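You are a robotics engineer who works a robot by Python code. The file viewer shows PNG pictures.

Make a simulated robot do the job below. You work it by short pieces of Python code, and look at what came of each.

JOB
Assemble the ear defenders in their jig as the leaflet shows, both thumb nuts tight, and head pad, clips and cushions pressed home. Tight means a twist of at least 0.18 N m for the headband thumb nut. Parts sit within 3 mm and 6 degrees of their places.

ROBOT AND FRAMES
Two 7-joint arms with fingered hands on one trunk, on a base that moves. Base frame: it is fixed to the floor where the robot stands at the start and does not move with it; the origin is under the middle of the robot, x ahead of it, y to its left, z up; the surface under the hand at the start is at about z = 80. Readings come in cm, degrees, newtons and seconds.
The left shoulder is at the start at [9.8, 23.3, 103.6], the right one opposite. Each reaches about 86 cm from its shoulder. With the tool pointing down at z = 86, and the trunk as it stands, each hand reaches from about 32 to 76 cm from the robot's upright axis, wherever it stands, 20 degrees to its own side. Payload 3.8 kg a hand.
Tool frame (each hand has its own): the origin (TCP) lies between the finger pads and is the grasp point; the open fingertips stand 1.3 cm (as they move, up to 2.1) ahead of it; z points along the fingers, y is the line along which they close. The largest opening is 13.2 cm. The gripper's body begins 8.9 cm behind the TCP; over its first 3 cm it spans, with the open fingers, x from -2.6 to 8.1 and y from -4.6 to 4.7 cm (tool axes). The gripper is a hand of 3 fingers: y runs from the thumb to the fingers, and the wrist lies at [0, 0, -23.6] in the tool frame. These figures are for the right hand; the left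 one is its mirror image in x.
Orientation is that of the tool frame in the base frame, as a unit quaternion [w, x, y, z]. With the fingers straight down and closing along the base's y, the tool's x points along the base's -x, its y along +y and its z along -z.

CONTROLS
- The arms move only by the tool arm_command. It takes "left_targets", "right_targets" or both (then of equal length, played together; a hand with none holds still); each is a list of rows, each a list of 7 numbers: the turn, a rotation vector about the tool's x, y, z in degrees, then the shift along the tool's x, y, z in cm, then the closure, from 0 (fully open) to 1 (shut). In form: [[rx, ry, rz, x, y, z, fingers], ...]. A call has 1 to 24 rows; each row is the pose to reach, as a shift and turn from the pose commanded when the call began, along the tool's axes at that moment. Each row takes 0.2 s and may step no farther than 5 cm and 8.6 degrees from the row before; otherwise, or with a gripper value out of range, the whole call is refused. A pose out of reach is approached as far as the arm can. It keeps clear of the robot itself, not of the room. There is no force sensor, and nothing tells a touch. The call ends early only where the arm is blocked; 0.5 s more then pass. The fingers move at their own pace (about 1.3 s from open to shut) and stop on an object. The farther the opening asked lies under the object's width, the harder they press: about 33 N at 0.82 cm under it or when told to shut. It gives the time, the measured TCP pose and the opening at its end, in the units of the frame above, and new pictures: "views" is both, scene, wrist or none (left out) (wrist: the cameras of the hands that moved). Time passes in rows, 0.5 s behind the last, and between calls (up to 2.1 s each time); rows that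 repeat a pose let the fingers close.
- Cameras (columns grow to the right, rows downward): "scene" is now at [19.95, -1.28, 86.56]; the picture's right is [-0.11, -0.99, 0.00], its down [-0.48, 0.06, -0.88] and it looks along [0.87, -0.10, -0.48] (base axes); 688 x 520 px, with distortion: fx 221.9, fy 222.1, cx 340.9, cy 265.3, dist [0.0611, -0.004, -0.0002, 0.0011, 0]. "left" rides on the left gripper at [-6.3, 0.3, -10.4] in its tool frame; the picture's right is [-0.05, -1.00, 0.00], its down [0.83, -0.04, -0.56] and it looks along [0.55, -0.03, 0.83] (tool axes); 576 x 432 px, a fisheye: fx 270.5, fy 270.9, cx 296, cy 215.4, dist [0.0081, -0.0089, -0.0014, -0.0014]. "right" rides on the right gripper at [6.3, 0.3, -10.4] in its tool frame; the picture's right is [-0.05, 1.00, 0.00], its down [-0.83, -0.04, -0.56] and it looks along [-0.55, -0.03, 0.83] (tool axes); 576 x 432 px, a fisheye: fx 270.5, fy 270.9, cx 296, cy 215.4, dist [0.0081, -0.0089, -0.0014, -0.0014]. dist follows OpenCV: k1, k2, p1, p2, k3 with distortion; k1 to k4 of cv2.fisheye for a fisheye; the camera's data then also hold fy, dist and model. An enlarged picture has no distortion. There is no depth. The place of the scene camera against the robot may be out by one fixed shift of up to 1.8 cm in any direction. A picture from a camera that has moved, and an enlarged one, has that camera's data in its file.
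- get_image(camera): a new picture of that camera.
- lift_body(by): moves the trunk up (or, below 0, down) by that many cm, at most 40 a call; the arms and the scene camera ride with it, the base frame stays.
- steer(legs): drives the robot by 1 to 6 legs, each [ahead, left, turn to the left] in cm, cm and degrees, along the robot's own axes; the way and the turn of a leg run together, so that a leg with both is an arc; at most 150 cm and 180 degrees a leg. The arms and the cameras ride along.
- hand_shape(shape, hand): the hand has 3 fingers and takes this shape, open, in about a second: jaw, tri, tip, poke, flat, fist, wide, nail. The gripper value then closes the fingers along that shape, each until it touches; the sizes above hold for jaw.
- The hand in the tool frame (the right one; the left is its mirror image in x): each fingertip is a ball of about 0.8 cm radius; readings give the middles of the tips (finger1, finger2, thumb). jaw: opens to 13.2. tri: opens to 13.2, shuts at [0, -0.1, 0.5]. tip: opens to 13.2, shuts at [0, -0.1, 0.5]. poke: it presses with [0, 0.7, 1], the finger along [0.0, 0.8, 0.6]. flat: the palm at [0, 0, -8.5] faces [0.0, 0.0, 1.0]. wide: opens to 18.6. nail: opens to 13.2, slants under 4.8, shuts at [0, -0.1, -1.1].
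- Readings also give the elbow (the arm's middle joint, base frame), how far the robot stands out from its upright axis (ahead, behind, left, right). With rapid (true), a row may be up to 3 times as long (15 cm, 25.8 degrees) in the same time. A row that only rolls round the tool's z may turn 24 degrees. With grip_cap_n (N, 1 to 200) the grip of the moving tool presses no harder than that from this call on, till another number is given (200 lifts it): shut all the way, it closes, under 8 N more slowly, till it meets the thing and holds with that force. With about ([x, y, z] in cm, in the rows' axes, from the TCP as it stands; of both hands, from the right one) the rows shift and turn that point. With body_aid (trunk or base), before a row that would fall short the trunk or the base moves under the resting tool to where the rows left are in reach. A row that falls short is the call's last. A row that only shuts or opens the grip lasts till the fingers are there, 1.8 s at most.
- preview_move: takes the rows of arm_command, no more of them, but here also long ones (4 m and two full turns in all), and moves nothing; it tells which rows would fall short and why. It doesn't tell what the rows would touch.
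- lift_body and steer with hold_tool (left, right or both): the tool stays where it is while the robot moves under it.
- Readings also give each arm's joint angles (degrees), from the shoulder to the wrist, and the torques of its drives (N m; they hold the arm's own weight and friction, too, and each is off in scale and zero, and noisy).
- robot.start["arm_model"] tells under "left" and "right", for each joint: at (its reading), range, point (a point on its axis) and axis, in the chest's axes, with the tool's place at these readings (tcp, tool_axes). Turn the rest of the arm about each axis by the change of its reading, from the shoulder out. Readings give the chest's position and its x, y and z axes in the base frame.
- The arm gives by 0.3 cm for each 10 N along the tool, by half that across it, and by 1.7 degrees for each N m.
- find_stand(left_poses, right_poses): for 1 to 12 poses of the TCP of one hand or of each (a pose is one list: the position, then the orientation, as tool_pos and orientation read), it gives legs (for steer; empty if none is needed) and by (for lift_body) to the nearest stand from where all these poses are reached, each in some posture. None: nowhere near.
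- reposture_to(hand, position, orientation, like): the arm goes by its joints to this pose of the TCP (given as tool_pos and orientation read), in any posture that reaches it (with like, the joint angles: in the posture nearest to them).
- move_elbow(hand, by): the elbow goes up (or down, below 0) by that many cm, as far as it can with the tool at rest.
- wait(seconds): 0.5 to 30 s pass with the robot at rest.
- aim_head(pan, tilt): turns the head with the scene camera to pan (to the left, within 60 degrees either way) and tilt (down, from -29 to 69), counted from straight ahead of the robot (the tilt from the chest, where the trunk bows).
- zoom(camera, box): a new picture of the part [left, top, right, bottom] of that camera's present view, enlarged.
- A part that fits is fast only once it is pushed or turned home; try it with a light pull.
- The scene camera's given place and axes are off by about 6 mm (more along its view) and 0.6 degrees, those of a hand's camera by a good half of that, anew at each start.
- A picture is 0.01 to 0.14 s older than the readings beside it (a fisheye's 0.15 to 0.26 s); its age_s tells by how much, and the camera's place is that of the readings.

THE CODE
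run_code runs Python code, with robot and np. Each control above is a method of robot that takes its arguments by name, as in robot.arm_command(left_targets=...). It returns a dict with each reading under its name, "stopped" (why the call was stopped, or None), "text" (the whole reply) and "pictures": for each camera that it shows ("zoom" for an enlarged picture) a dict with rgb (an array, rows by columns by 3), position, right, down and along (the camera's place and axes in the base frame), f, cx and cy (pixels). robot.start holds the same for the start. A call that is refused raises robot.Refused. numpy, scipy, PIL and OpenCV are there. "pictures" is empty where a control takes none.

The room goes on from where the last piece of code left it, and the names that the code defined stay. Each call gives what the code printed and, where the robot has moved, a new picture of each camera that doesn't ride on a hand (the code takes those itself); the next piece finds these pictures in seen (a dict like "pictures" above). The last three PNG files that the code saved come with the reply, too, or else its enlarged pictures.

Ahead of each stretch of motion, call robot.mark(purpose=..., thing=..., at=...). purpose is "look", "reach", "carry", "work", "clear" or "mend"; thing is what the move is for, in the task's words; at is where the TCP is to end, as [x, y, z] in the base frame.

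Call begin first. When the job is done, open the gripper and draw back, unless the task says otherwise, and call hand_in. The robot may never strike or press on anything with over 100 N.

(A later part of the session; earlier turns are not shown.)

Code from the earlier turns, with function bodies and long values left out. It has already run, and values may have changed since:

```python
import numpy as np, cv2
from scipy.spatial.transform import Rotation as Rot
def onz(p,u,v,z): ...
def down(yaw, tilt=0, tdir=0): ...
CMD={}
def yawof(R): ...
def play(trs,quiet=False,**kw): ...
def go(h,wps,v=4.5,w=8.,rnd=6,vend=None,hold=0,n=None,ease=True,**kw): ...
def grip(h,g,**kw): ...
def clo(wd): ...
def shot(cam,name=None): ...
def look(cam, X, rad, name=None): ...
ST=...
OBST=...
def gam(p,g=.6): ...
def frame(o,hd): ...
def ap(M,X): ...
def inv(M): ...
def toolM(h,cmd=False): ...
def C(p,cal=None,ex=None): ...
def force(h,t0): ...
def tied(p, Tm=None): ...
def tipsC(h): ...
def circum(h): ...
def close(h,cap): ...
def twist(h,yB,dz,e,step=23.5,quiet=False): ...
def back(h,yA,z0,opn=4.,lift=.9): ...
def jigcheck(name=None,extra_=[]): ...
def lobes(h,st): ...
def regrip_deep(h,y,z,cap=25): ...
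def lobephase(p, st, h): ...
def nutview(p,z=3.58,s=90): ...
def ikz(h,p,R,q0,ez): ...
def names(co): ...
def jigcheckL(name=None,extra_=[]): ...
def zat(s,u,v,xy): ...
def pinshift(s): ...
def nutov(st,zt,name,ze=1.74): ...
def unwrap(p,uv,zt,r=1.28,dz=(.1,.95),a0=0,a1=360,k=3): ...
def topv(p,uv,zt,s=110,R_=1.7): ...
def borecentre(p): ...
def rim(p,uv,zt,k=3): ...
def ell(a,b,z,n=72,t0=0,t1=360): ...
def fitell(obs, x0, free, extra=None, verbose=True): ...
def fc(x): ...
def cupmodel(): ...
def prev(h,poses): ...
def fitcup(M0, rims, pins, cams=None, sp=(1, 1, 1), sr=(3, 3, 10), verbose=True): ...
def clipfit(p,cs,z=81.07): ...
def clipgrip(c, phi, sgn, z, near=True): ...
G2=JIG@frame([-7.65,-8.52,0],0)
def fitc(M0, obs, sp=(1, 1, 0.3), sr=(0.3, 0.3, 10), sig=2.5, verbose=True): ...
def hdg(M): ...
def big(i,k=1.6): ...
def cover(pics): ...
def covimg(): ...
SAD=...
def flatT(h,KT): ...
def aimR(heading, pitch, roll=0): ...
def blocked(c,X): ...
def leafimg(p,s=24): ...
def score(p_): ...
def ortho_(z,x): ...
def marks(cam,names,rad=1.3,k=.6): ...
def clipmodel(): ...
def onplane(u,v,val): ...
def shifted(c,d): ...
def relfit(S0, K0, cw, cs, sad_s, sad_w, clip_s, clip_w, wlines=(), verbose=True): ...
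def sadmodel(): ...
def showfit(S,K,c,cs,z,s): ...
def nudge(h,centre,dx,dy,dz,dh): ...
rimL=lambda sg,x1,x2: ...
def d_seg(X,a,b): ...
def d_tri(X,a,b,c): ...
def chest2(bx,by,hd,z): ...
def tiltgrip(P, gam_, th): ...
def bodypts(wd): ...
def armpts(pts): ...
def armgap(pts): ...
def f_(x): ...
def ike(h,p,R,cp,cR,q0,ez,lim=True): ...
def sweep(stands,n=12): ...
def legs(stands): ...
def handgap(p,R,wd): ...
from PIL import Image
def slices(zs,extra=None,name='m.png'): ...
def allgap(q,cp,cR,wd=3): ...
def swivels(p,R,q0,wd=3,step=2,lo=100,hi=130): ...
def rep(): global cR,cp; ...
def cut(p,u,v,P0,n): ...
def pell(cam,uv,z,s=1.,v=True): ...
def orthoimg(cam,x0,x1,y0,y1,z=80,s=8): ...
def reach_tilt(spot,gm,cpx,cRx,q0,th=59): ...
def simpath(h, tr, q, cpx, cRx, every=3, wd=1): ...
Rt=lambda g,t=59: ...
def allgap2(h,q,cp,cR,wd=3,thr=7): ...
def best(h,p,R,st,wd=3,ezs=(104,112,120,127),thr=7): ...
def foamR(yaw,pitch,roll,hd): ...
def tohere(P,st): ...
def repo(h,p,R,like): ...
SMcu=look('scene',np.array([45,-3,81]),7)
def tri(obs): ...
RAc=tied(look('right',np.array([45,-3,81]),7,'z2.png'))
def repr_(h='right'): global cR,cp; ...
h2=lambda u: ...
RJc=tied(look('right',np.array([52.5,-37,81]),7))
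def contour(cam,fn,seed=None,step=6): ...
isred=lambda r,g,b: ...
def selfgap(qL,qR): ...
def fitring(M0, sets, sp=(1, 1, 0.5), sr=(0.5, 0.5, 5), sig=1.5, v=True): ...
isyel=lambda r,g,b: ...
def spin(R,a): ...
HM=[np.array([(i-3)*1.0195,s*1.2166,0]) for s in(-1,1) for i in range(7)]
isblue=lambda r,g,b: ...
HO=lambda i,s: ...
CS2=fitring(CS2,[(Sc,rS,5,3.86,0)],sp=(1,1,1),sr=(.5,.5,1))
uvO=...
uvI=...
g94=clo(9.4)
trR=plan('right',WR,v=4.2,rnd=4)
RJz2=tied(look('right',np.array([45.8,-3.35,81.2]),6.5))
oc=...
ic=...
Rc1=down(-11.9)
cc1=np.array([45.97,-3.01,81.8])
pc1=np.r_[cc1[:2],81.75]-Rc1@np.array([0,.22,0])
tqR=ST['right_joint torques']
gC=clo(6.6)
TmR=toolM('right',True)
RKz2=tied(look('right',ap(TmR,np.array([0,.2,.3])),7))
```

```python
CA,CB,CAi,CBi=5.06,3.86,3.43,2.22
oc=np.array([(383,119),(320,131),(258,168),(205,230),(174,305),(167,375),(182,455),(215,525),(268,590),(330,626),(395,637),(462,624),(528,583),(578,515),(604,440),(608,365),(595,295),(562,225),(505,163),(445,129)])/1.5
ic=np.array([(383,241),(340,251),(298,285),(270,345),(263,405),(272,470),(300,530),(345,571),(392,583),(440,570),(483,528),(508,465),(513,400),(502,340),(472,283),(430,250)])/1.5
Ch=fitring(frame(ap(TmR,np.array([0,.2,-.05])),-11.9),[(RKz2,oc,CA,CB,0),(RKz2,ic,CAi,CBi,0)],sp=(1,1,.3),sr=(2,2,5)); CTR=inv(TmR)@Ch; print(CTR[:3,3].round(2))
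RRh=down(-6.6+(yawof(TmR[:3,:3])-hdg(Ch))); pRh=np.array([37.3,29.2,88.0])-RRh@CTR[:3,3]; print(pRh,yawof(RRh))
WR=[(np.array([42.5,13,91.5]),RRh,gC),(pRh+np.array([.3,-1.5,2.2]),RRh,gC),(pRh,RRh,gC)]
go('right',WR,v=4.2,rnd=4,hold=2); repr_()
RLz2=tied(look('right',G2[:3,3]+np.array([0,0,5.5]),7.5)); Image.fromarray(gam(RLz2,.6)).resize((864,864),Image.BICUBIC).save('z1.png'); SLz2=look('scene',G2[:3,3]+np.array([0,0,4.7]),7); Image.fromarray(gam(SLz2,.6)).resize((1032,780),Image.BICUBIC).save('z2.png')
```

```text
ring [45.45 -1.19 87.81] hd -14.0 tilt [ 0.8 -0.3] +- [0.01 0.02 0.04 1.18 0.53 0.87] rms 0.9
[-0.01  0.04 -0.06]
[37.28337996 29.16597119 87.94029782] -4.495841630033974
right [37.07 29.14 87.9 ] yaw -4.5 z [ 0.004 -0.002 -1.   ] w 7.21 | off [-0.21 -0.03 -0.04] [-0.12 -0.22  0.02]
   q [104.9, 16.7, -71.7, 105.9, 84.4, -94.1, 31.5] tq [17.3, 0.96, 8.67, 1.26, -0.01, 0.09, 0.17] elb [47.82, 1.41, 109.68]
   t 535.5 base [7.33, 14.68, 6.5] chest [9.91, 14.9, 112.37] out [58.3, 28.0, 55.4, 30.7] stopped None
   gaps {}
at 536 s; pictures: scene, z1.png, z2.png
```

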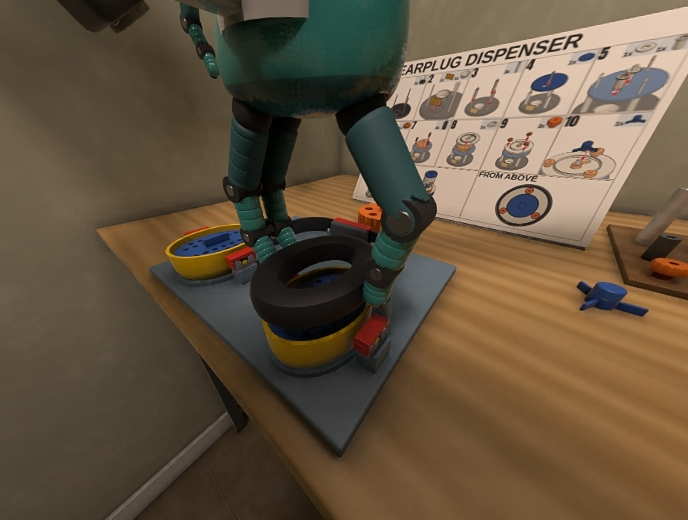

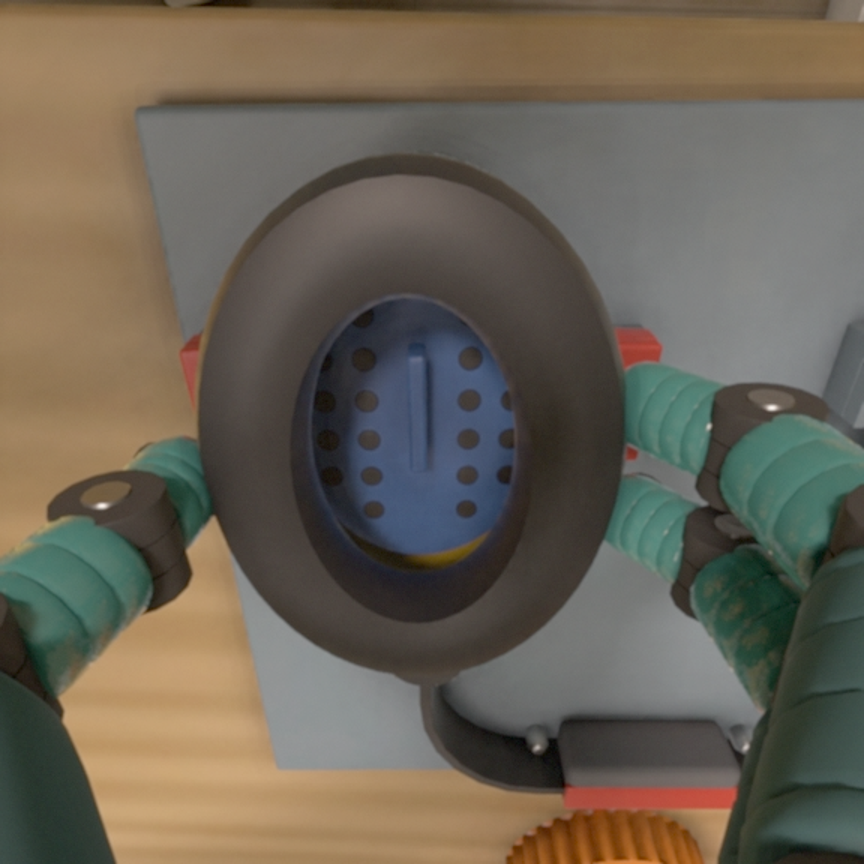

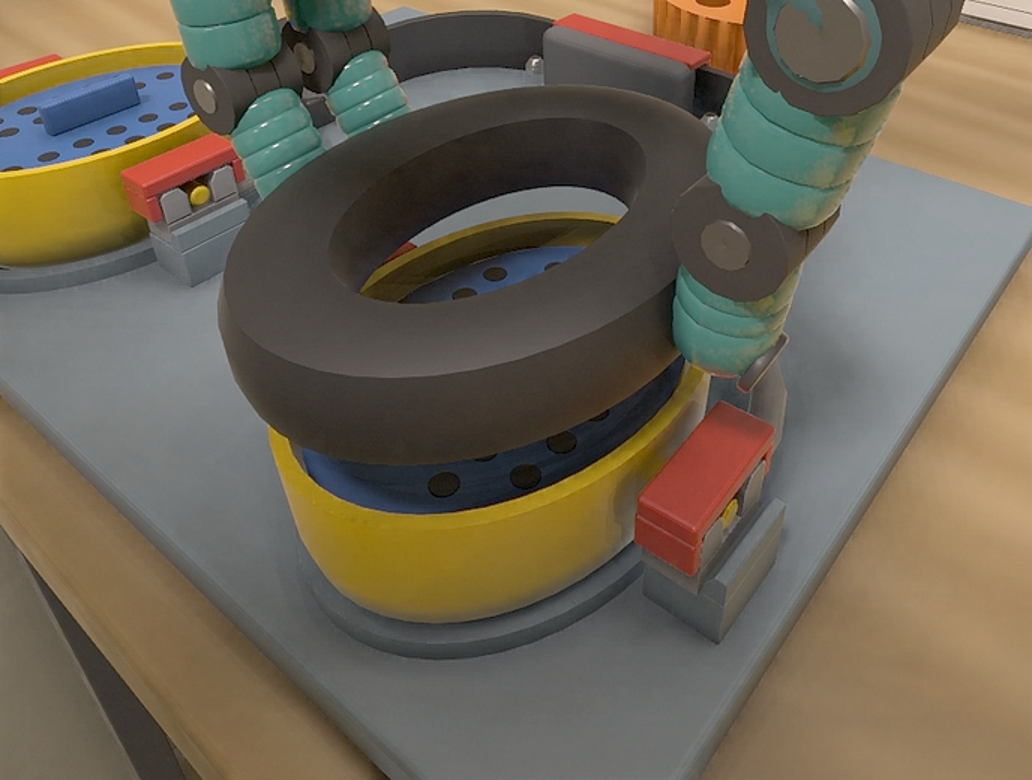

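```python
f15=lambda L:np.array(L)/1.5
Gc=fitc(frame([37.3,29.23,83.97],-6.6),[(RLz2,X_,uv) for X_,uv in zip(HM[2:7]+HM[9:14],f15([(364,358),(367,400),(370,439),(372,475),(374,509),(470,358),(469,400),(468,438),(468,475),(467,509)]))],sp=(1,1,.1),sr=(.3,.3,5),sig=1.)
oc=f15([(405,175),(345,186),(285,220),(235,280),(206,355),(199,420),(213,500),(245,570),(298,630),(358,665),(420,674),(485,660),(548,620),(597,555),(621,480),(624,410),(612,340),(580,275),(525,217),(465,185)])
ic=f15([(408,294),(368,303),(328,335),(300,392),(292,450),(301,512),(328,570),(372,610),(417,622),(462,610),(503,570),(527,508),(531,445),(520,388),(492,335),(452,303)])
TmR=toolM('right',True); Cn=fitring(TmR@CTR,[(RLz2,oc,CA,CB,0),(RLz2,ic,CAi,CBi,0)],sp=(1,1,.1),sr=(1,1,5)); Rim=Gc@frame([0,0,.75],0); rel=inv(Rim)@Cn; print('wrist',rel[:3,3].round(2),round(hdg(rel),1))
Sc=C(SLz2); rS=f15([(268,428),(275,462),(305,500),(360,524),(430,531),(510,518),(590,487),(660,440),(708,378),(400,258),(470,225),(560,212),(615,215)])
CS2=fitring(CS2,[(Sc,rS,5,3.86,0)],sp=(1,1,1),sr=(.5,.5,1))
oS=f15([(224,290),(232,325),(270,358),(340,375),(430,374),(530,351),(610,320),(672,285),(232,250),(275,195),(340,150),(430,110),(530,87),(620,88),(700,122)]); iS=f15([(330,255),(340,282),(385,303),(450,300),(530,275),(600,235),(640,185),(642,148),(600,122),(530,121),(450,143),(385,182),(345,218)])
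Cs=fitring(CS2@rel,[(Sc,oS,CA,CB,0),(Sc,iS,CAi,CBi,0)],sp=(.3,.3,.3),sr=(2,2,3)); r2=inv(CS2)@Cs; print('scene',r2[:3,3].round(2),round(hdg(r2),1),np.degrees(Rot.from_matrix(r2[:3,:3]).as_rotvec()).round(1))
```

```text
fit [ 0.04  0.03  0.01  0.05 -0.    0.05] +- [0.03 0.01 0.07 0.29 0.29 0.37] res [0.4 0.2 0.3 0.3 0.2 0.5 0.5 0.3 0.6 0.6] -> [37.35 29.26 83.98] hd -6.5
ring [37.32 29.21 88.  ] hd -6.5 tilt [0.  0.4] +- [0.01 0.02 0.03 0.8  0.48 0.72] rms 0.6
wrist [-0.02 -0.05  3.27] 0.0
ring [37.01 29.07 84.6 ] hd -7.2 tilt [-0.1  0.6] +- [0.05 0.07 0.09 0.46 0.54 1.23] rms 0.7
ring [36.93 29.11 87.93] hd -4.1 tilt [-2.1  0.1] +- [0.09 0.11 0.1  0.68 0.62 2.05] rms 1.1
scene [-0.04 -0.    3.33] 3.1 [-1.3  0.2  3.1]
at 536 s; pictures: none, as the robot has not moved
```

```python
pCz,RCz_=nudge('right',Cn[:3,3],.03,.03,-1.8,-.3); tqR=ST['right_joint torques']
go('right',[(pCz+np.array([0,0,.6]),RCz_,gC),(pCz,RCz_,gC)],n=7,rnd=.3,hold=2); F=force('right',tqR)
SMz2=look('scene',G2[:3,3]+np.array([0,0,4.]),6); Image.fromarray(gam(SMz2,.6)).resize((1032,780),Image.BICUBIC).save('z2.png')
RMz2=tied(look('right',G2[:3,3]+np.array([0,0,5]),7)); Image.fromarray(gam(RMz2,.6)).resize((864,864),Image.BICUBIC).save('z1.png')
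```

```text
right [37.2  29.16 86.13] yaw -4.9 z [ 0.  0. -1.] w 7.21 | off [-0.12 -0.03 -0.01] [ 0.    0.   -0.13]
   q [103.4, 16.4, -73.3, 105.4, 82.4, -92.8, 31.5] tq [17.94, 0.54, 8.46, 1.34, 0.05, 0.03, 0.09] elb [47.87, 1.3, 108.91]
   t 537.4 base [7.33, 14.68, 6.5] chest [9.91, 14.91, 112.37] out [58.3, 28.0, 55.4, 30.7] stopped None
   push on the world ~ [-0. -0.  0.] N; dtq [ 0.64 -0.42 -0.21  0.08  0.06 -0.06 -0.08]
at 537 s; pictures: scene, z2.png, z1.png
```

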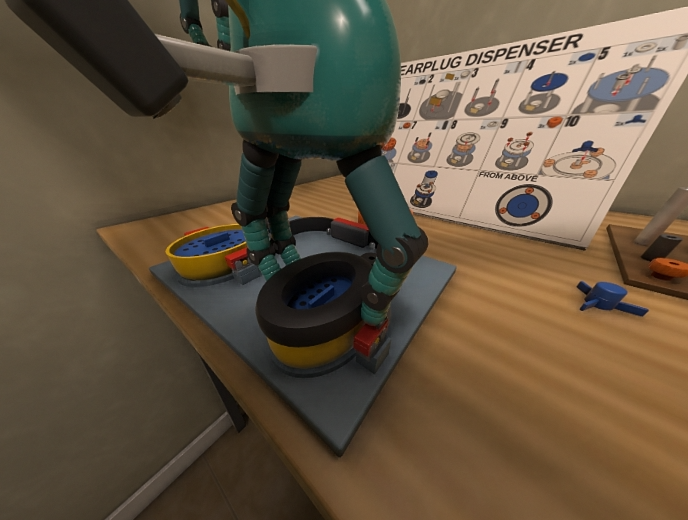

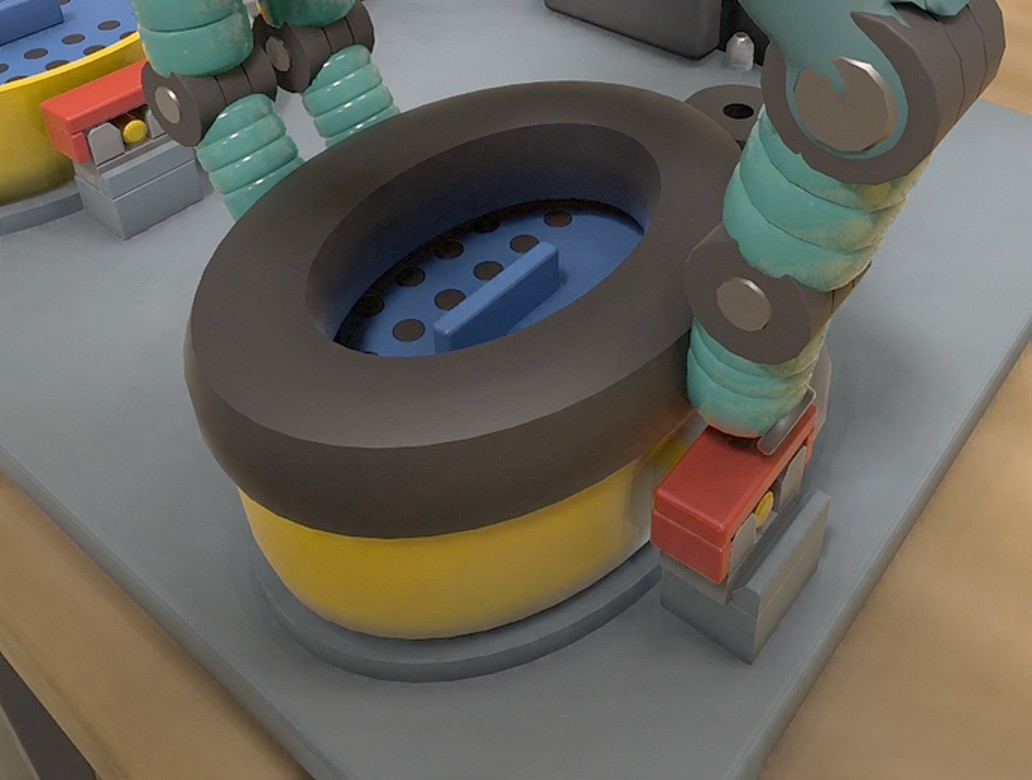

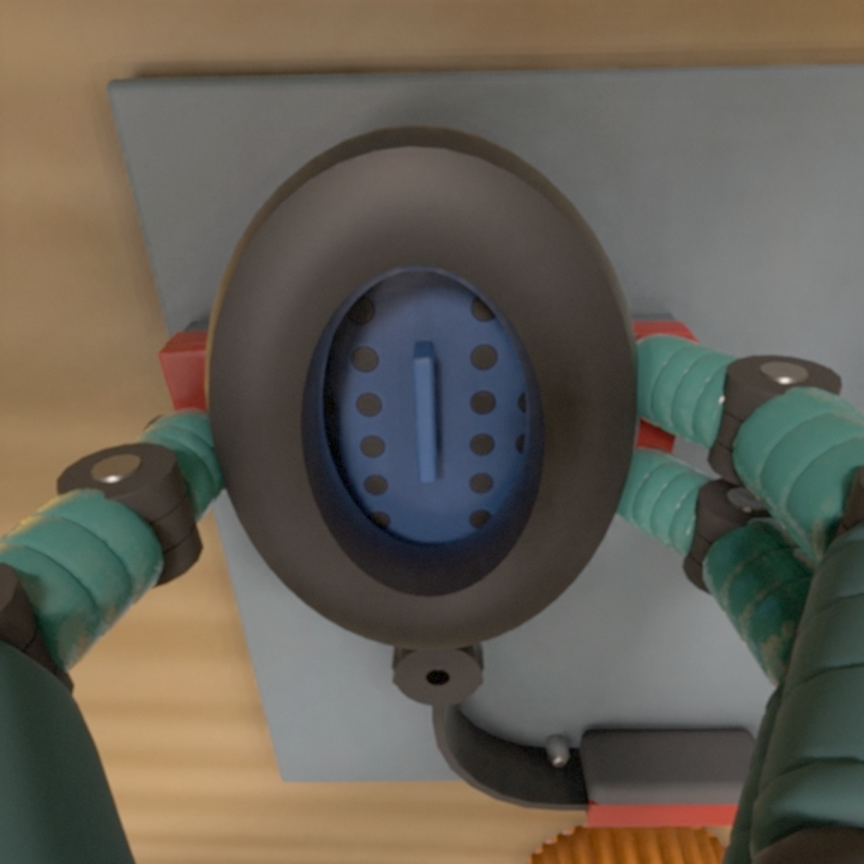

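```python
robot.mark(purpose='work',thing='cushion',at=(pCz+np.array([0,0,-.3])).round(1).tolist())
go('right',[(pCz+np.array([0,0,-.6]),RCz_,gC)],n=4,hold=1,grip_cap_n=30); F=force('right',tqR); print(ST['right_fingertips'])
SNz2=look('scene',G2[:3,3]+np.array([0,0,4.]),6); Image.fromarray(gam(SNz2,.6)).resize((1032,780),Image.BICUBIC).save('z2.png')
```

```text
right [37.25 29.36 85.97] yaw -4.9 z [ 0.002  0.002 -1.   ] w 7.01 | off [-0.07  0.17  0.43] [ 0.11 -0.12 -0.13]
   q [103.2, 16.3, -73.4, 105.3, 82.0, -92.6, 31.4] tq [13.38, -0.09, 4.55, 1.62, 0.41, 0.38, 0.14] elb [47.81, 1.06, 108.47]
   t 538.9 base [7.33, 14.68, 6.5] chest [9.89, 14.89, 112.38] out [58.3, 28.0, 55.4, 30.7] stopped None
   push on the world ~ [ -2.   0. -13.] N; dtq [-3.92 -1.05 -4.12  0.36  0.42  0.29 -0.03]
[[1.26, 4.21, 0.48], [-1.21, 4.03, 0.56], [-0.01, -4.73, 0.42]]
at 539 s; pictures: scene, z2.png
```

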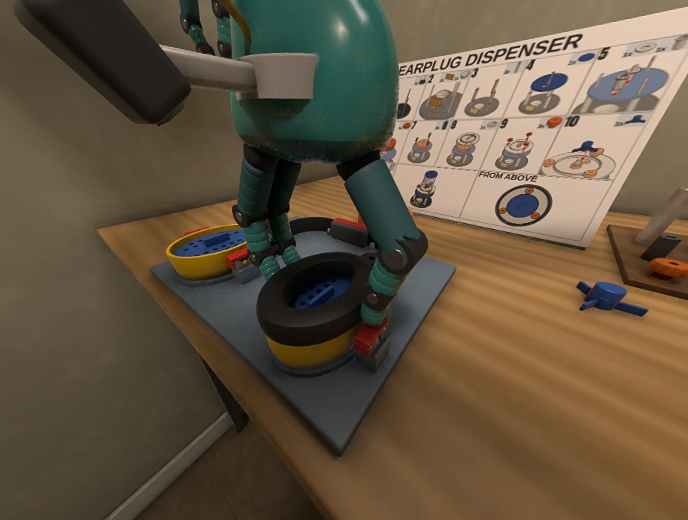

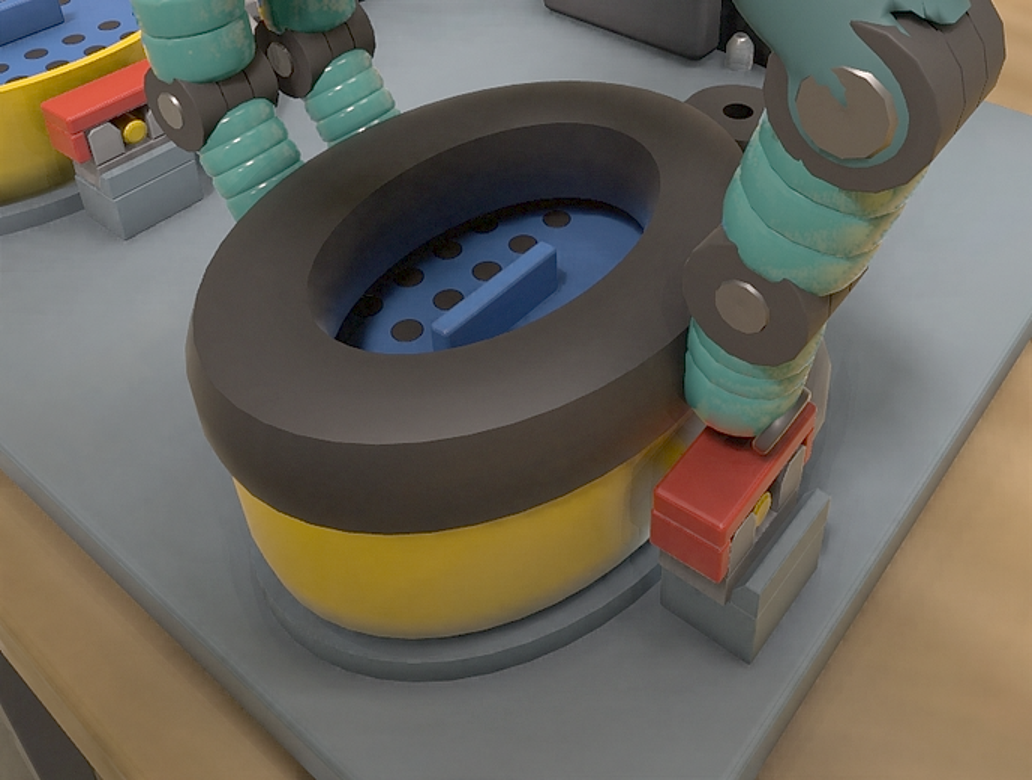

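```python
Sc=C(SNz2); oS=f15([(193,340),(200,385),(235,420),(300,440),(380,445),(470,435),(560,405),(640,360),(685,322),(205,280),(245,215),(310,160),(400,112),(490,87),(570,80),(650,90),(710,118)]); iS=f15([(307,290),(315,320),(350,347),(410,353),(490,340),(570,305),(630,255),(660,195),(650,150),(610,127),(550,123),(470,143),(400,178),(340,230)])
Cs=fitring(CS2@frame([0,0,1.5],0),[(Sc,oS,CA,CB,0),(Sc,iS,CAi,CBi,0)],sp=(.05,.05,.5),sr=(2,2,1)); r2=inv(CS2)@Cs; print('scene',r2[:3,3].round(2),round(hdg(r2),1),np.degrees(Rot.from_matrix(r2[:3,:3]).as_rotvec()).round(1))
go('right',[(pCz+np.array([0,0,-1.2]),RCz_,gC)],n=4,hold=1); F=force('right',tqR); print(ST['right_fingertips'])
SOz2=look('scene',G2[:3,3]+np.array([0,0,4.]),6); Image.fromarray(gam(SOz2,.6)).resize((1032,780),Image.BICUBIC).save('z2.png')
SOn=look('scene',SAD['Ro'][:3,3]+np.array([0,0,1.3]),2); Image.fromarray(gam(SOn,.6)).save('z3.png')
```

```text
ring [37.01 29.15 86.2 ] hd -5.4 tilt [-0.8  0.2] +- [0.04 0.05 0.06 0.52 0.42 1.15] rms 2.0
scene [0.01 0.06 1.6 ] 1.8 [-0.8  0.2  1.8]
right [37.22 29.24 85.85] yaw -4.9 z [ 0.004  0.004 -1.   ] w 6.98 | off [-0.1   0.05  0.91] [ 0.22 -0.24 -0.13]
   q [103.0, 16.3, -73.5, 105.3, 81.8, -92.5, 31.3] tq [10.29, -0.44, 1.06, 0.96, 0.26, 0.19, 0.15] elb [47.76, 1.21, 108.82]
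   t 540.0 base [7.33, 14.68, 6.5] chest [9.92, 14.94, 112.33] out [58.2, 28.0, 55.4, 30.8] stopped None
   push on the world ~ [ -1.  -0. -24.] N; dtq [-7.01 -1.4  -7.61 -0.3   0.27  0.1  -0.02]
[[1.26, 4.21, 0.48], [-1.21, 4.03, 0.56], [-0.01, -4.74, 0.28]]
at 540 s; pictures: scene, z2.png, z3.png
```

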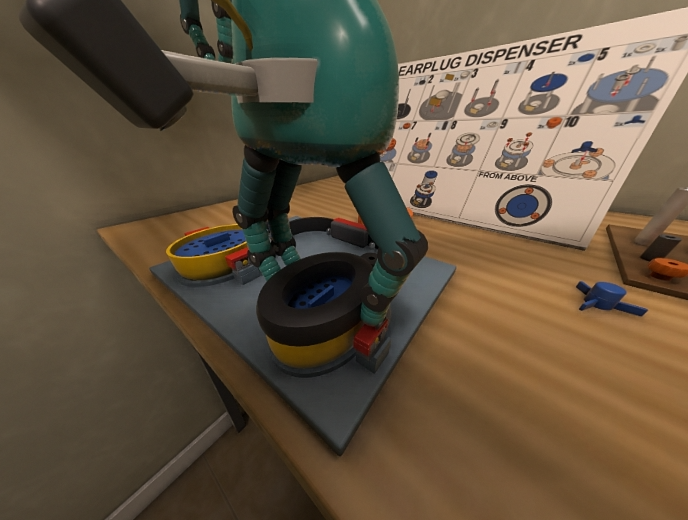

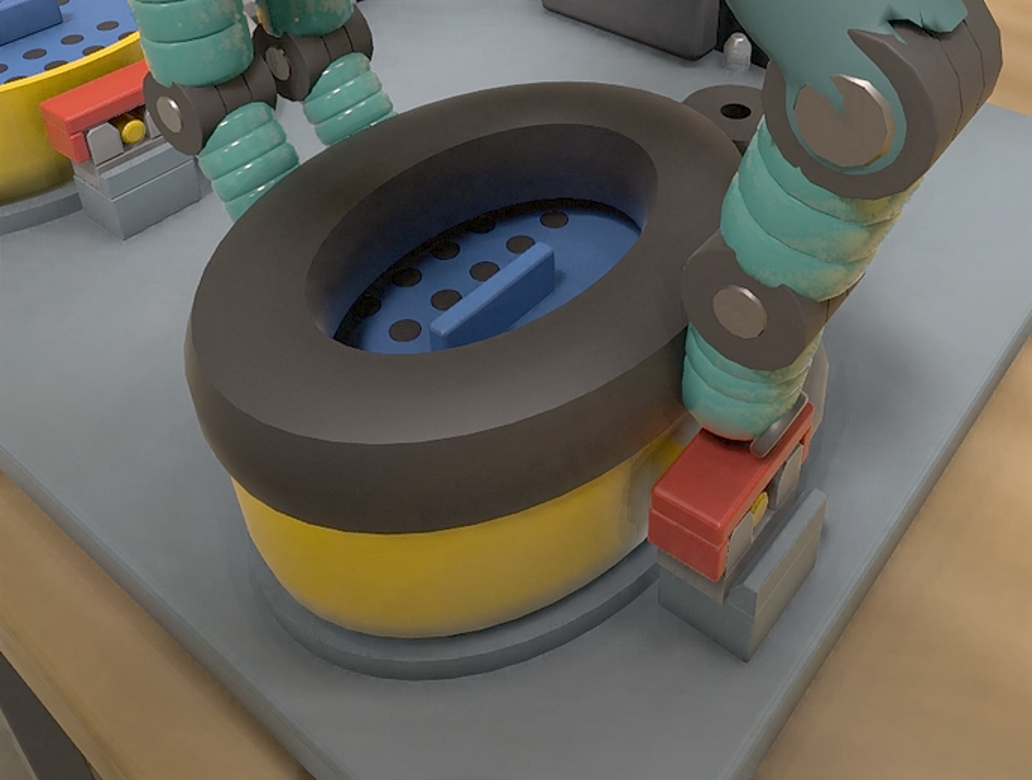

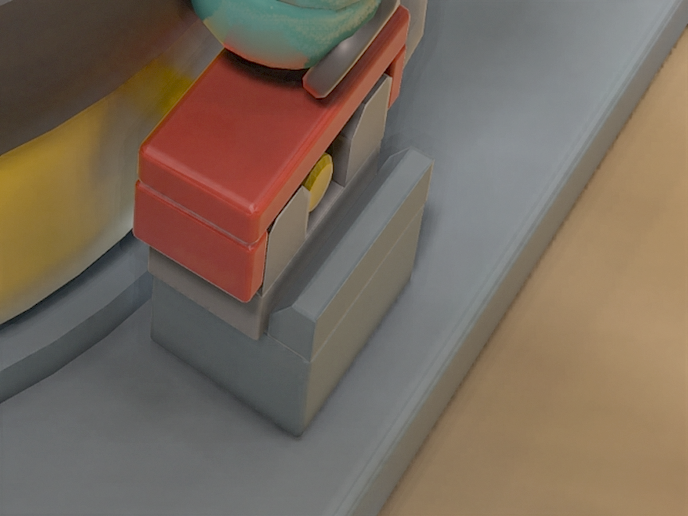

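```python
pN=np.r_[pCz[:2],85.88]
go('right',[(pN+np.array([0,0,.32]),RCz_,gC)],n=4,hold=1); F=force('right',tqR)
SPz2=look('scene',G2[:3,3]+np.array([0,0,4.]),6); SPn=look('scene',SAD['Ro'][:3,3]+np.array([0,0,1.3]),2)
Image.fromarray(gam(SPz2,.6)).resize((1032,780),Image.BICUBIC).save('z2.png'); Image.fromarray(np.hstack([gam(SOn,.6),gam(SPn,.6)])).save('z3.png')
```

```text
right [37.17 29.25 86.18] yaw -5.0 z [ 0.002 -0.    -1.   ] w 7.03 | off [-0.15  0.06 -0.02] [-0.   -0.11 -0.25]
   q [103.3, 16.3, -73.2, 105.4, 82.3, -92.9, 31.5] tq [18.82, 0.18, 8.95, 1.38, 0.16, -0.01, 0.15] elb [47.88, 1.41, 108.64]
   t 541.1 base [7.33, 14.68, 6.5] chest [9.83, 15.08, 112.41] out [58.3, 28.0, 55.4, 30.7] stopped None
   push on the world ~ [-0. -1.  2.] N; dtq [ 1.52 -0.78  0.28  0.12  0.17 -0.1  -0.02]
at 541 s; pictures: scene, z2.png, z3.png
```

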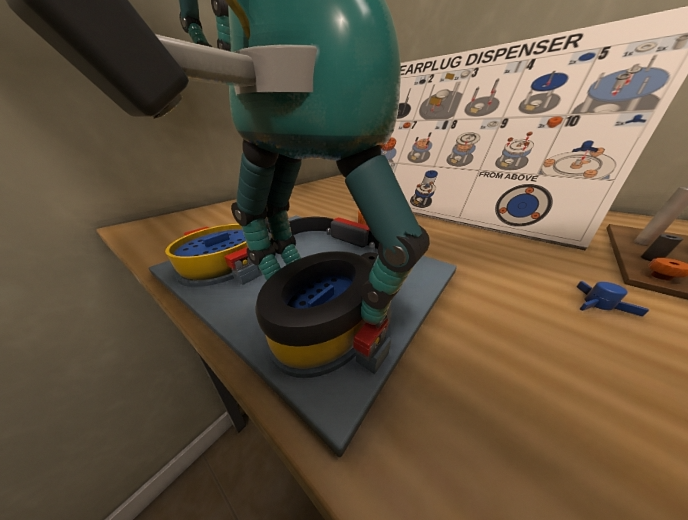

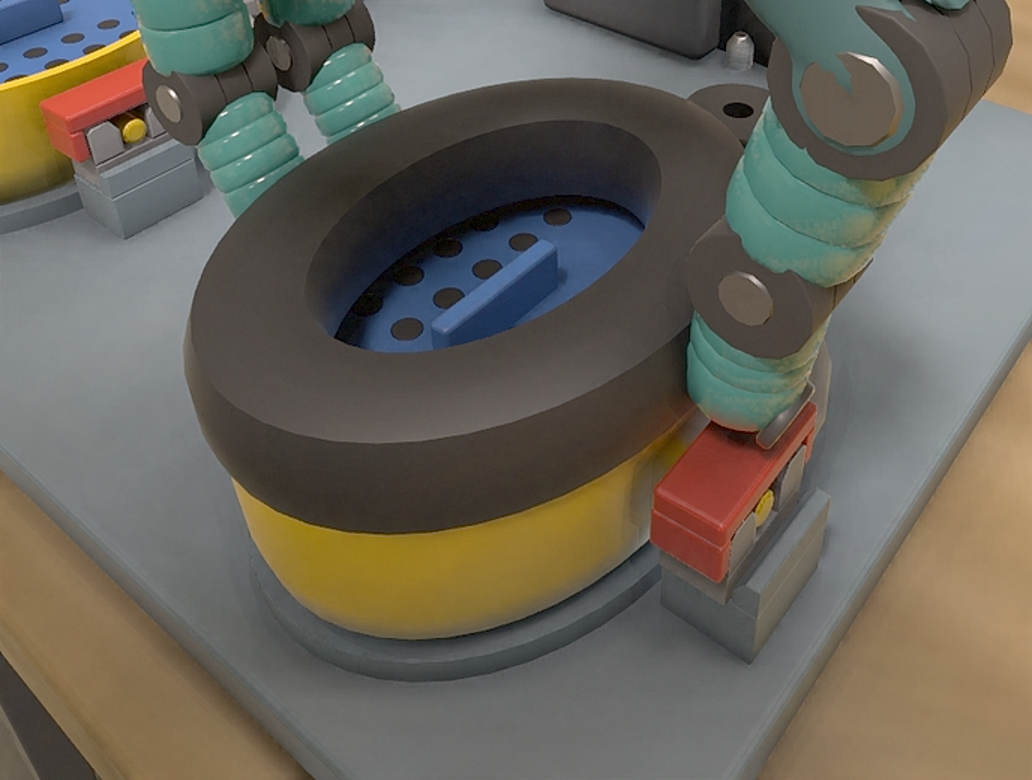

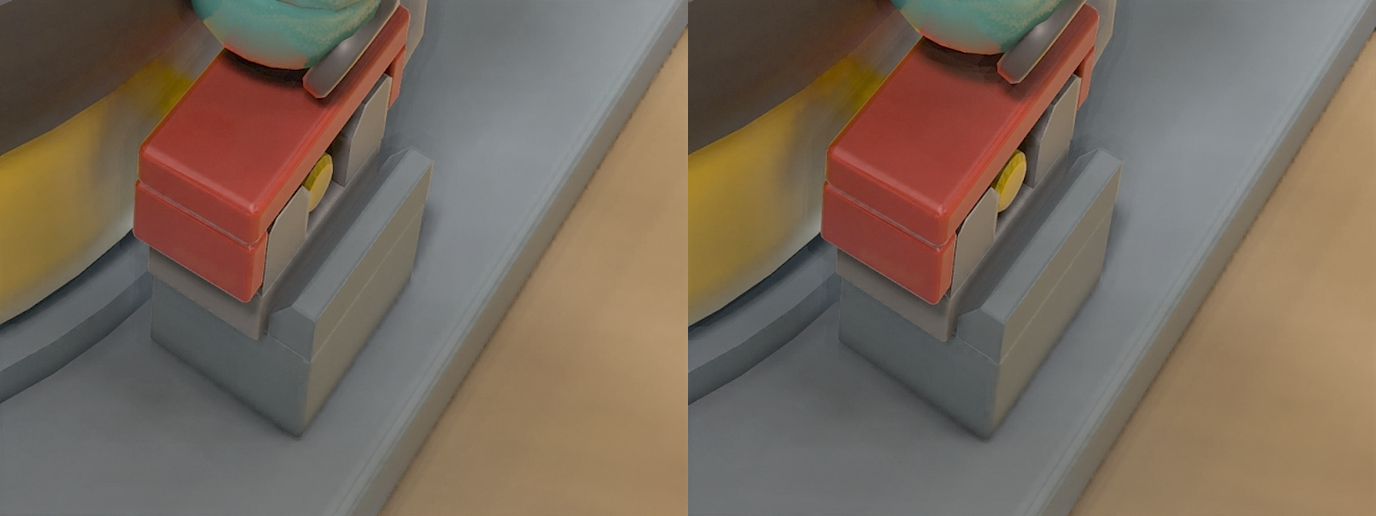

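```python
import inspect
a=look('scene',G2[:3,3]+[0,0,4],7,'a.png')
b=shot('right','b.png')
c=shot('scene','c.png')
print(ST['text'])
print(force('right',tqR))
```

```text
t: 541.1
left_tool_pos: [56.0, 59.9, 103.12]
left_orientation: [0.002, 0.999, -0.037, 0.001]
left_gripper_width: 3.13
left_shape: jaw
left_fingertips: [[-1.25, 2.27, 0.49], [1.18, 2.26, 0.42], [0.02, -2.46, 0.35]]
left_joint angles: [97.2, 80.7, -55.4, 81.5, -83.8, 105.6, 104.6]
left_joint torques: [11.78, 6.03, 7.47, -0.58, -0.05, 0.0, -0.14]
left_elbow: [28.11, 66.46, 118.44]
right_tool_pos: [37.17, 29.25, 86.18]
right_orientation: [0.001, 0.044, 0.999, 0.0]
right_gripper_width: 7.03
right_shape: jaw
right_fingertips: [[1.26, 4.21, 0.48], [-1.21, 4.03, 0.56], [0.02, -4.74, 0.4]]
right_joint angles: [103.3, 16.3, -73.2, 105.4, 82.3, -92.9, 31.5]
right_joint torques: [18.82, 0.18, 8.95, 1.38, 0.16, -0.01, 0.15]
right_elbow: [47.88, 1.41, 108.64]
right joints allow a turn about the tool's z of: [140.0, -200.0]
trunk travel left (down, up): [-42.1, 6.1]
robot x, y, heading: [7.33, 14.68, 6.5]
stands out: [58.3, 28.0, 55.4, 30.7]
chest position: [9.83, 15.08, 112.41]
chest axes: [[0.9296, 0.1076, -0.3526], [-0.115, 0.9934, 0.0], [0.3502, 0.0406, 0.9358]]
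head pan, tilt: [25.1, 32.1]
   push on the world ~ [-0. -1.  2.] N; dtq [ 1.52 -0.78  0.28  0.12  0.17 -0.1  -0.02]
[-0.4729755  -0.66434069  2.24288095]
at 541 s; pictures: a.png, b.png, c.png
```

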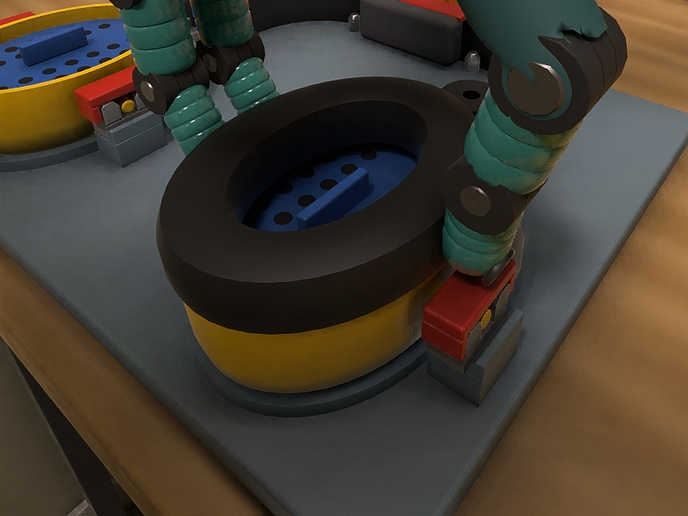

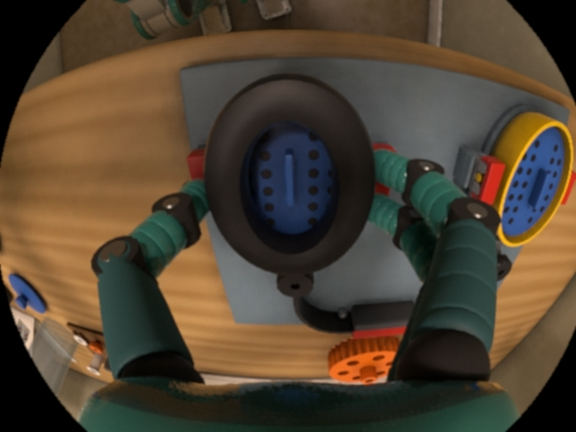

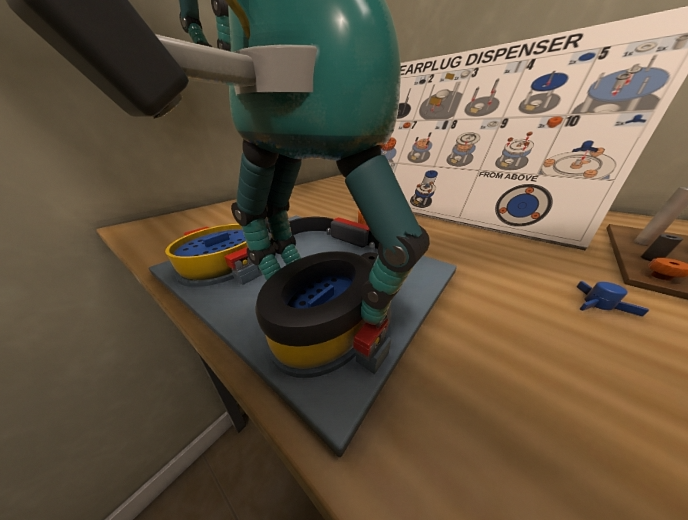

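```python
robot.mark(purpose="work",thing="cushion",at=[37.3,29.2,86.5])
A0=look('scene',G2[:3,3]+[0,0,4],6); B0=look('scene',SAD['Ro'][:3,3]+[0,0,1.3],2)
p,R=CMD['right']
go('right',[(p+[0,0,0.3],R,gC)],n=2,hold=1)
print(ST['right_tool_pos'],ST['right_gripper_width']); force('right',tqR)
A1=look('scene',G2[:3,3]+[0,0,4],6); B1=look('scene',SAD['Ro'][:3,3]+[0,0,1.3],2)
from PIL import Image
Image.fromarray(np.hstack([gam(A0,0.7) if isinstance(gam(A0,0.7),np.ndarray) else A0['rgb'],gam(A1,0.7) if isinstance(gam(A1,0.7),np.ndarray) else A1['rgb']]).astype(np.uint8)).save('a.png')
Image.fromarray(np.hstack([B0['rgb'],B1['rgb']]).astype(np.uint8)).save('b.png')
```

```text
right [37.24 29.11 86.41] yaw -4.9 z [ 0.002 -0.    -1.   ] w 7.03 | off [-0.08 -0.08 -0.09] [-0.   -0.11 -0.13]
   q [103.5, 16.5, -72.9, 105.6, 82.6, -93.1, 31.5] tq [19.15, 1.1, 9.01, 1.6, 0.22, -0.05, 0.13] elb [47.66, 1.07, 108.79]
   t 541.9 base [7.33, 14.68, 6.5] chest [9.83, 15.07, 112.42] out [58.3, 28.0, 55.4, 30.7] stopped None
[37.24, 29.11, 86.41] 7.03
   push on the world ~ [-1. -1.  3.] N; dtq [ 1.85  0.14  0.34  0.34  0.23 -0.14 -0.04]
at 542 s; pictures: scene, a.png, b.png
```

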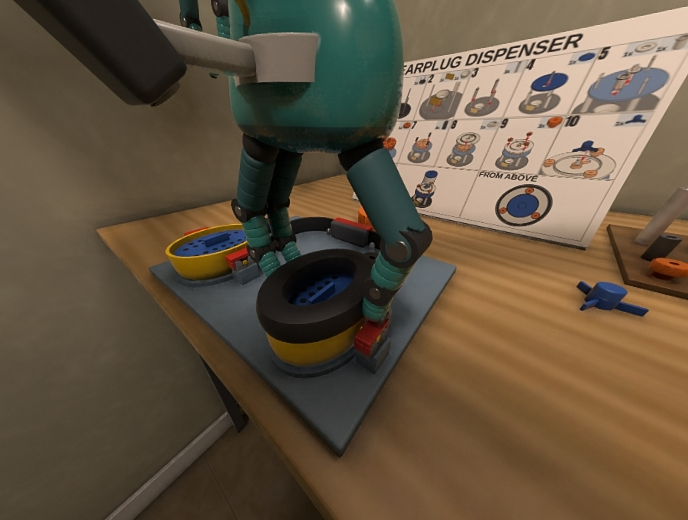

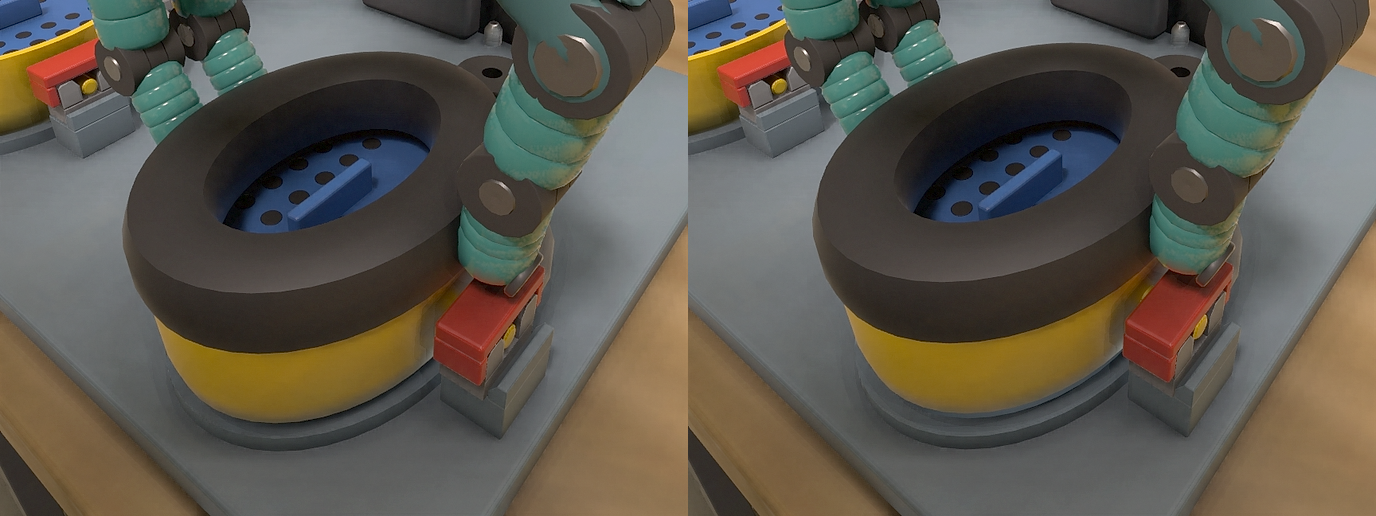

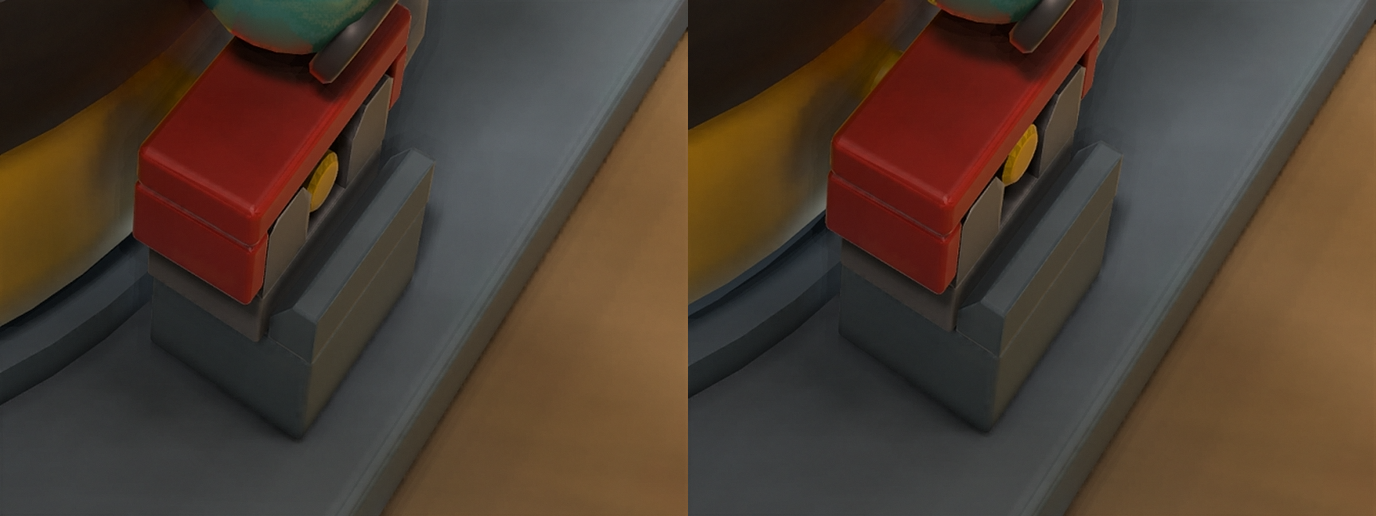

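```python
p,R=CMD['right']
robot.mark(purpose="work",thing="cushion",at=[37.3,29.2,86.05])
go('right',[(np.array([p[0],p[1],86.05]),R,gC)],n=2)
force('right',tqR)
A2=look('scene',G2[:3,3]+[0,0,4],6,'a.png')
Image.fromarray(gam(RJc,0.7).astype(np.uint8)).save('b.png')
print({k:v for k,v in RJc.items() if k!='rgb'})
print(OBST)
```

```text
right [37.25 29.29 86.  ] yaw -4.9 z [ 0.002 -0.    -1.   ] w 7.02 | off [-0.07  0.1  -0.05] [-0.   -0.11 -0.13]
   q [103.2, 16.4, -73.2, 105.4, 82.2, -92.9, 31.4] tq [17.82, 0.86, 8.74, 1.78, 0.07, 0.01, 0.07] elb [47.79, 1.35, 108.7]
   t 542.5 base [7.33, 14.68, 6.5] chest [9.83, 15.08, 112.42] out [58.3, 28.0, 55.4, 30.7] stopped None
   push on the world ~ [-0. -0.  1.] N; dtq [ 0.52 -0.1   0.07  0.52  0.08 -0.08 -0.1 ]
{'position': array([ 32.17204452, -37.6868613 ,  96.54276615]), 'right': array([ 0.18554509,  0.98263434, -0.00166433]), 'down': array([ 0.81654007, -0.15323978,  0.55657873]), 'along': array([ 0.54665833, -0.10462944, -0.83079321]), 'f': 848.8, 'cx': 79.3, 'cy': -58.8, 'age_s': 0.167, 'cam': 'right', 'st': {'stopped': None, 'text': "t: 457.0\nleft_tool_pos: [70.33, 54.77, 98.89]\nleft_orientation: [0.013, 0.998, -0.031, 0.06]\nleft_gripper_width: 5.52\nleft_shape: jaw\nleft_fingertips: [[-1.2, 3.62, 0.48], [1.17, 3.53, 0.53], [0.02, -3.68, 0.43]]\nleft_joint angles: [104.4, 56.3, -60.7, 49.1, -94.1, 95.3, 95.9]\nleft_joint torques: [15.58, 5.34, 5.72, 0.58, -0.05, -0.08, -0.16]\nleft_elbow: [38.08, 57.38, 116.33]\nright_tool_pos: [37.96, -38.92, 85.82]\nright_orientation: [-0.001, 0.069, 0.998, 0.001]\nright_gripper_width: 6.52\nright_shape: jaw\nright_fingertips: [[1.26, 4.15, 0.57], [-1.21, 3.97, 0.51], [-0.05, -4.2, 0.36]]\nright_joint angles: [71.6, 133.3, -90.9, 117.2, 109.7, -50.7, -81.3]\nright_joint torques: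 [2.06, 5.96, 6.24, -2.78, 0.02, 0.05, 0.19]\nright_elbow: [14.42, -36.74, 127.78]\nright joints allow a turn about the tool's z of: [290.0, -90.0]\ntrunk travel left (down, up): [-42.1, 6.1]\nrobot x, y, heading: [7.33, 14.68, 6.5]\nstands out: [69.6, 28.0, 45.2, 64.3]\nchest position: [9.89, 15.03, 112.19]\nchest axes: [[0.9287, 0.1075, -0.3549], [-0.115, 0.9934, -0.0001], [0.3525, 0.0409, 0.9349]]\nhead pan, tilt: [25.1, 32.1]", 't': 457.0, 'left_tool_pos': [70.33, 54.77, 98.89], 'left_orientation': [0.013, 0.998, -0.031, 0.06], 'left_gripper_width': 5.52, 'left_shape': 'jaw', 'left_fingertips': [[-1.2, 3.62, 0.48], [1.17, 3.53, 0.53], [0.02, -3.68, 0.43]], 'left_joint angles': [104.4, 56.3, -60.7, 49.1, -94.1, 95.3, 95.9], 'left_joint torques': [15.58, 5.34, 5.72, 0.58, -0.05, -0.08, -0.16], 'left_elbow': [38.08, 57.38, 116.33], 'right_tool_pos': [37.96, -38.92, 85.82], 'right_orientation': [-0.001, 0.069, 0.998, 0.001], 'right_gripper_width': 6.52, 'right_shape': 'jaw', 'right_fingertips': [[1.26, 4.15, 0.57], [-1.21, 3.97, 0.51], [-0.05, -4.2, 0.36]], 'right_joint angles': [71.6, 133.3, -90.9, 117.2, 109.7, -50.7, -81.3], 'right_joint torques': [2.06, 5.96, 6.24, -2.78, 0.02, 0.05, 0.19], 'right_elbow': [14.42, -36.74, 127.78], "right joints allow a turn about the tool's z of": [290.0, -90.0], 'trunk travel left (down, up)': [-42.1, 6.1], 'robot x, y, heading': [7.33, 14.68, 6.5], 'stands out': [69.6, 28.0, 45.2, 64.3], 'chest position': [9.89, 15.03, 112.19], 'chest axes': [[0.9287, 0.1075, -0.3549], [-0.115, 0.9934, -0.0001], [0.3525, 0.0409, 0.9349]], 'head pan, tilt': [25.1, 32.1]}, 'fixed': True}
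{'back': <function <lambda> at 0x7f8bdeaaa700>, 'lwall': <function <lambda> at 0x7f8bdeaaa7a0>, 'Lleaf': <function <lambda> at 0x7f8bdeaaa980>, 'Rleaf': <function <lambda> at 0x7f8bdeaa8f40>, 'tube': <function <lambda> at 0x7f8bdeaaa200>, 'spacers': <function <lambda> at 0x7f8bdeaaa660>, 'rods': <function <lambda> at 0x7f8bdeaaa0c0>, 'wheel': <function <lambda> at 0x7f8bdeaaa020>, 'strut1': <function <lambda> at 0x7f8bdeaaa160>, 'strut2': <function <lambda> at 0x7f8bdeaa89a0>, 'rwall': <function <lambda> at 0x7f8bdeaa82c0>}
at 542 s; pictures: scene, a.png, b.png
```

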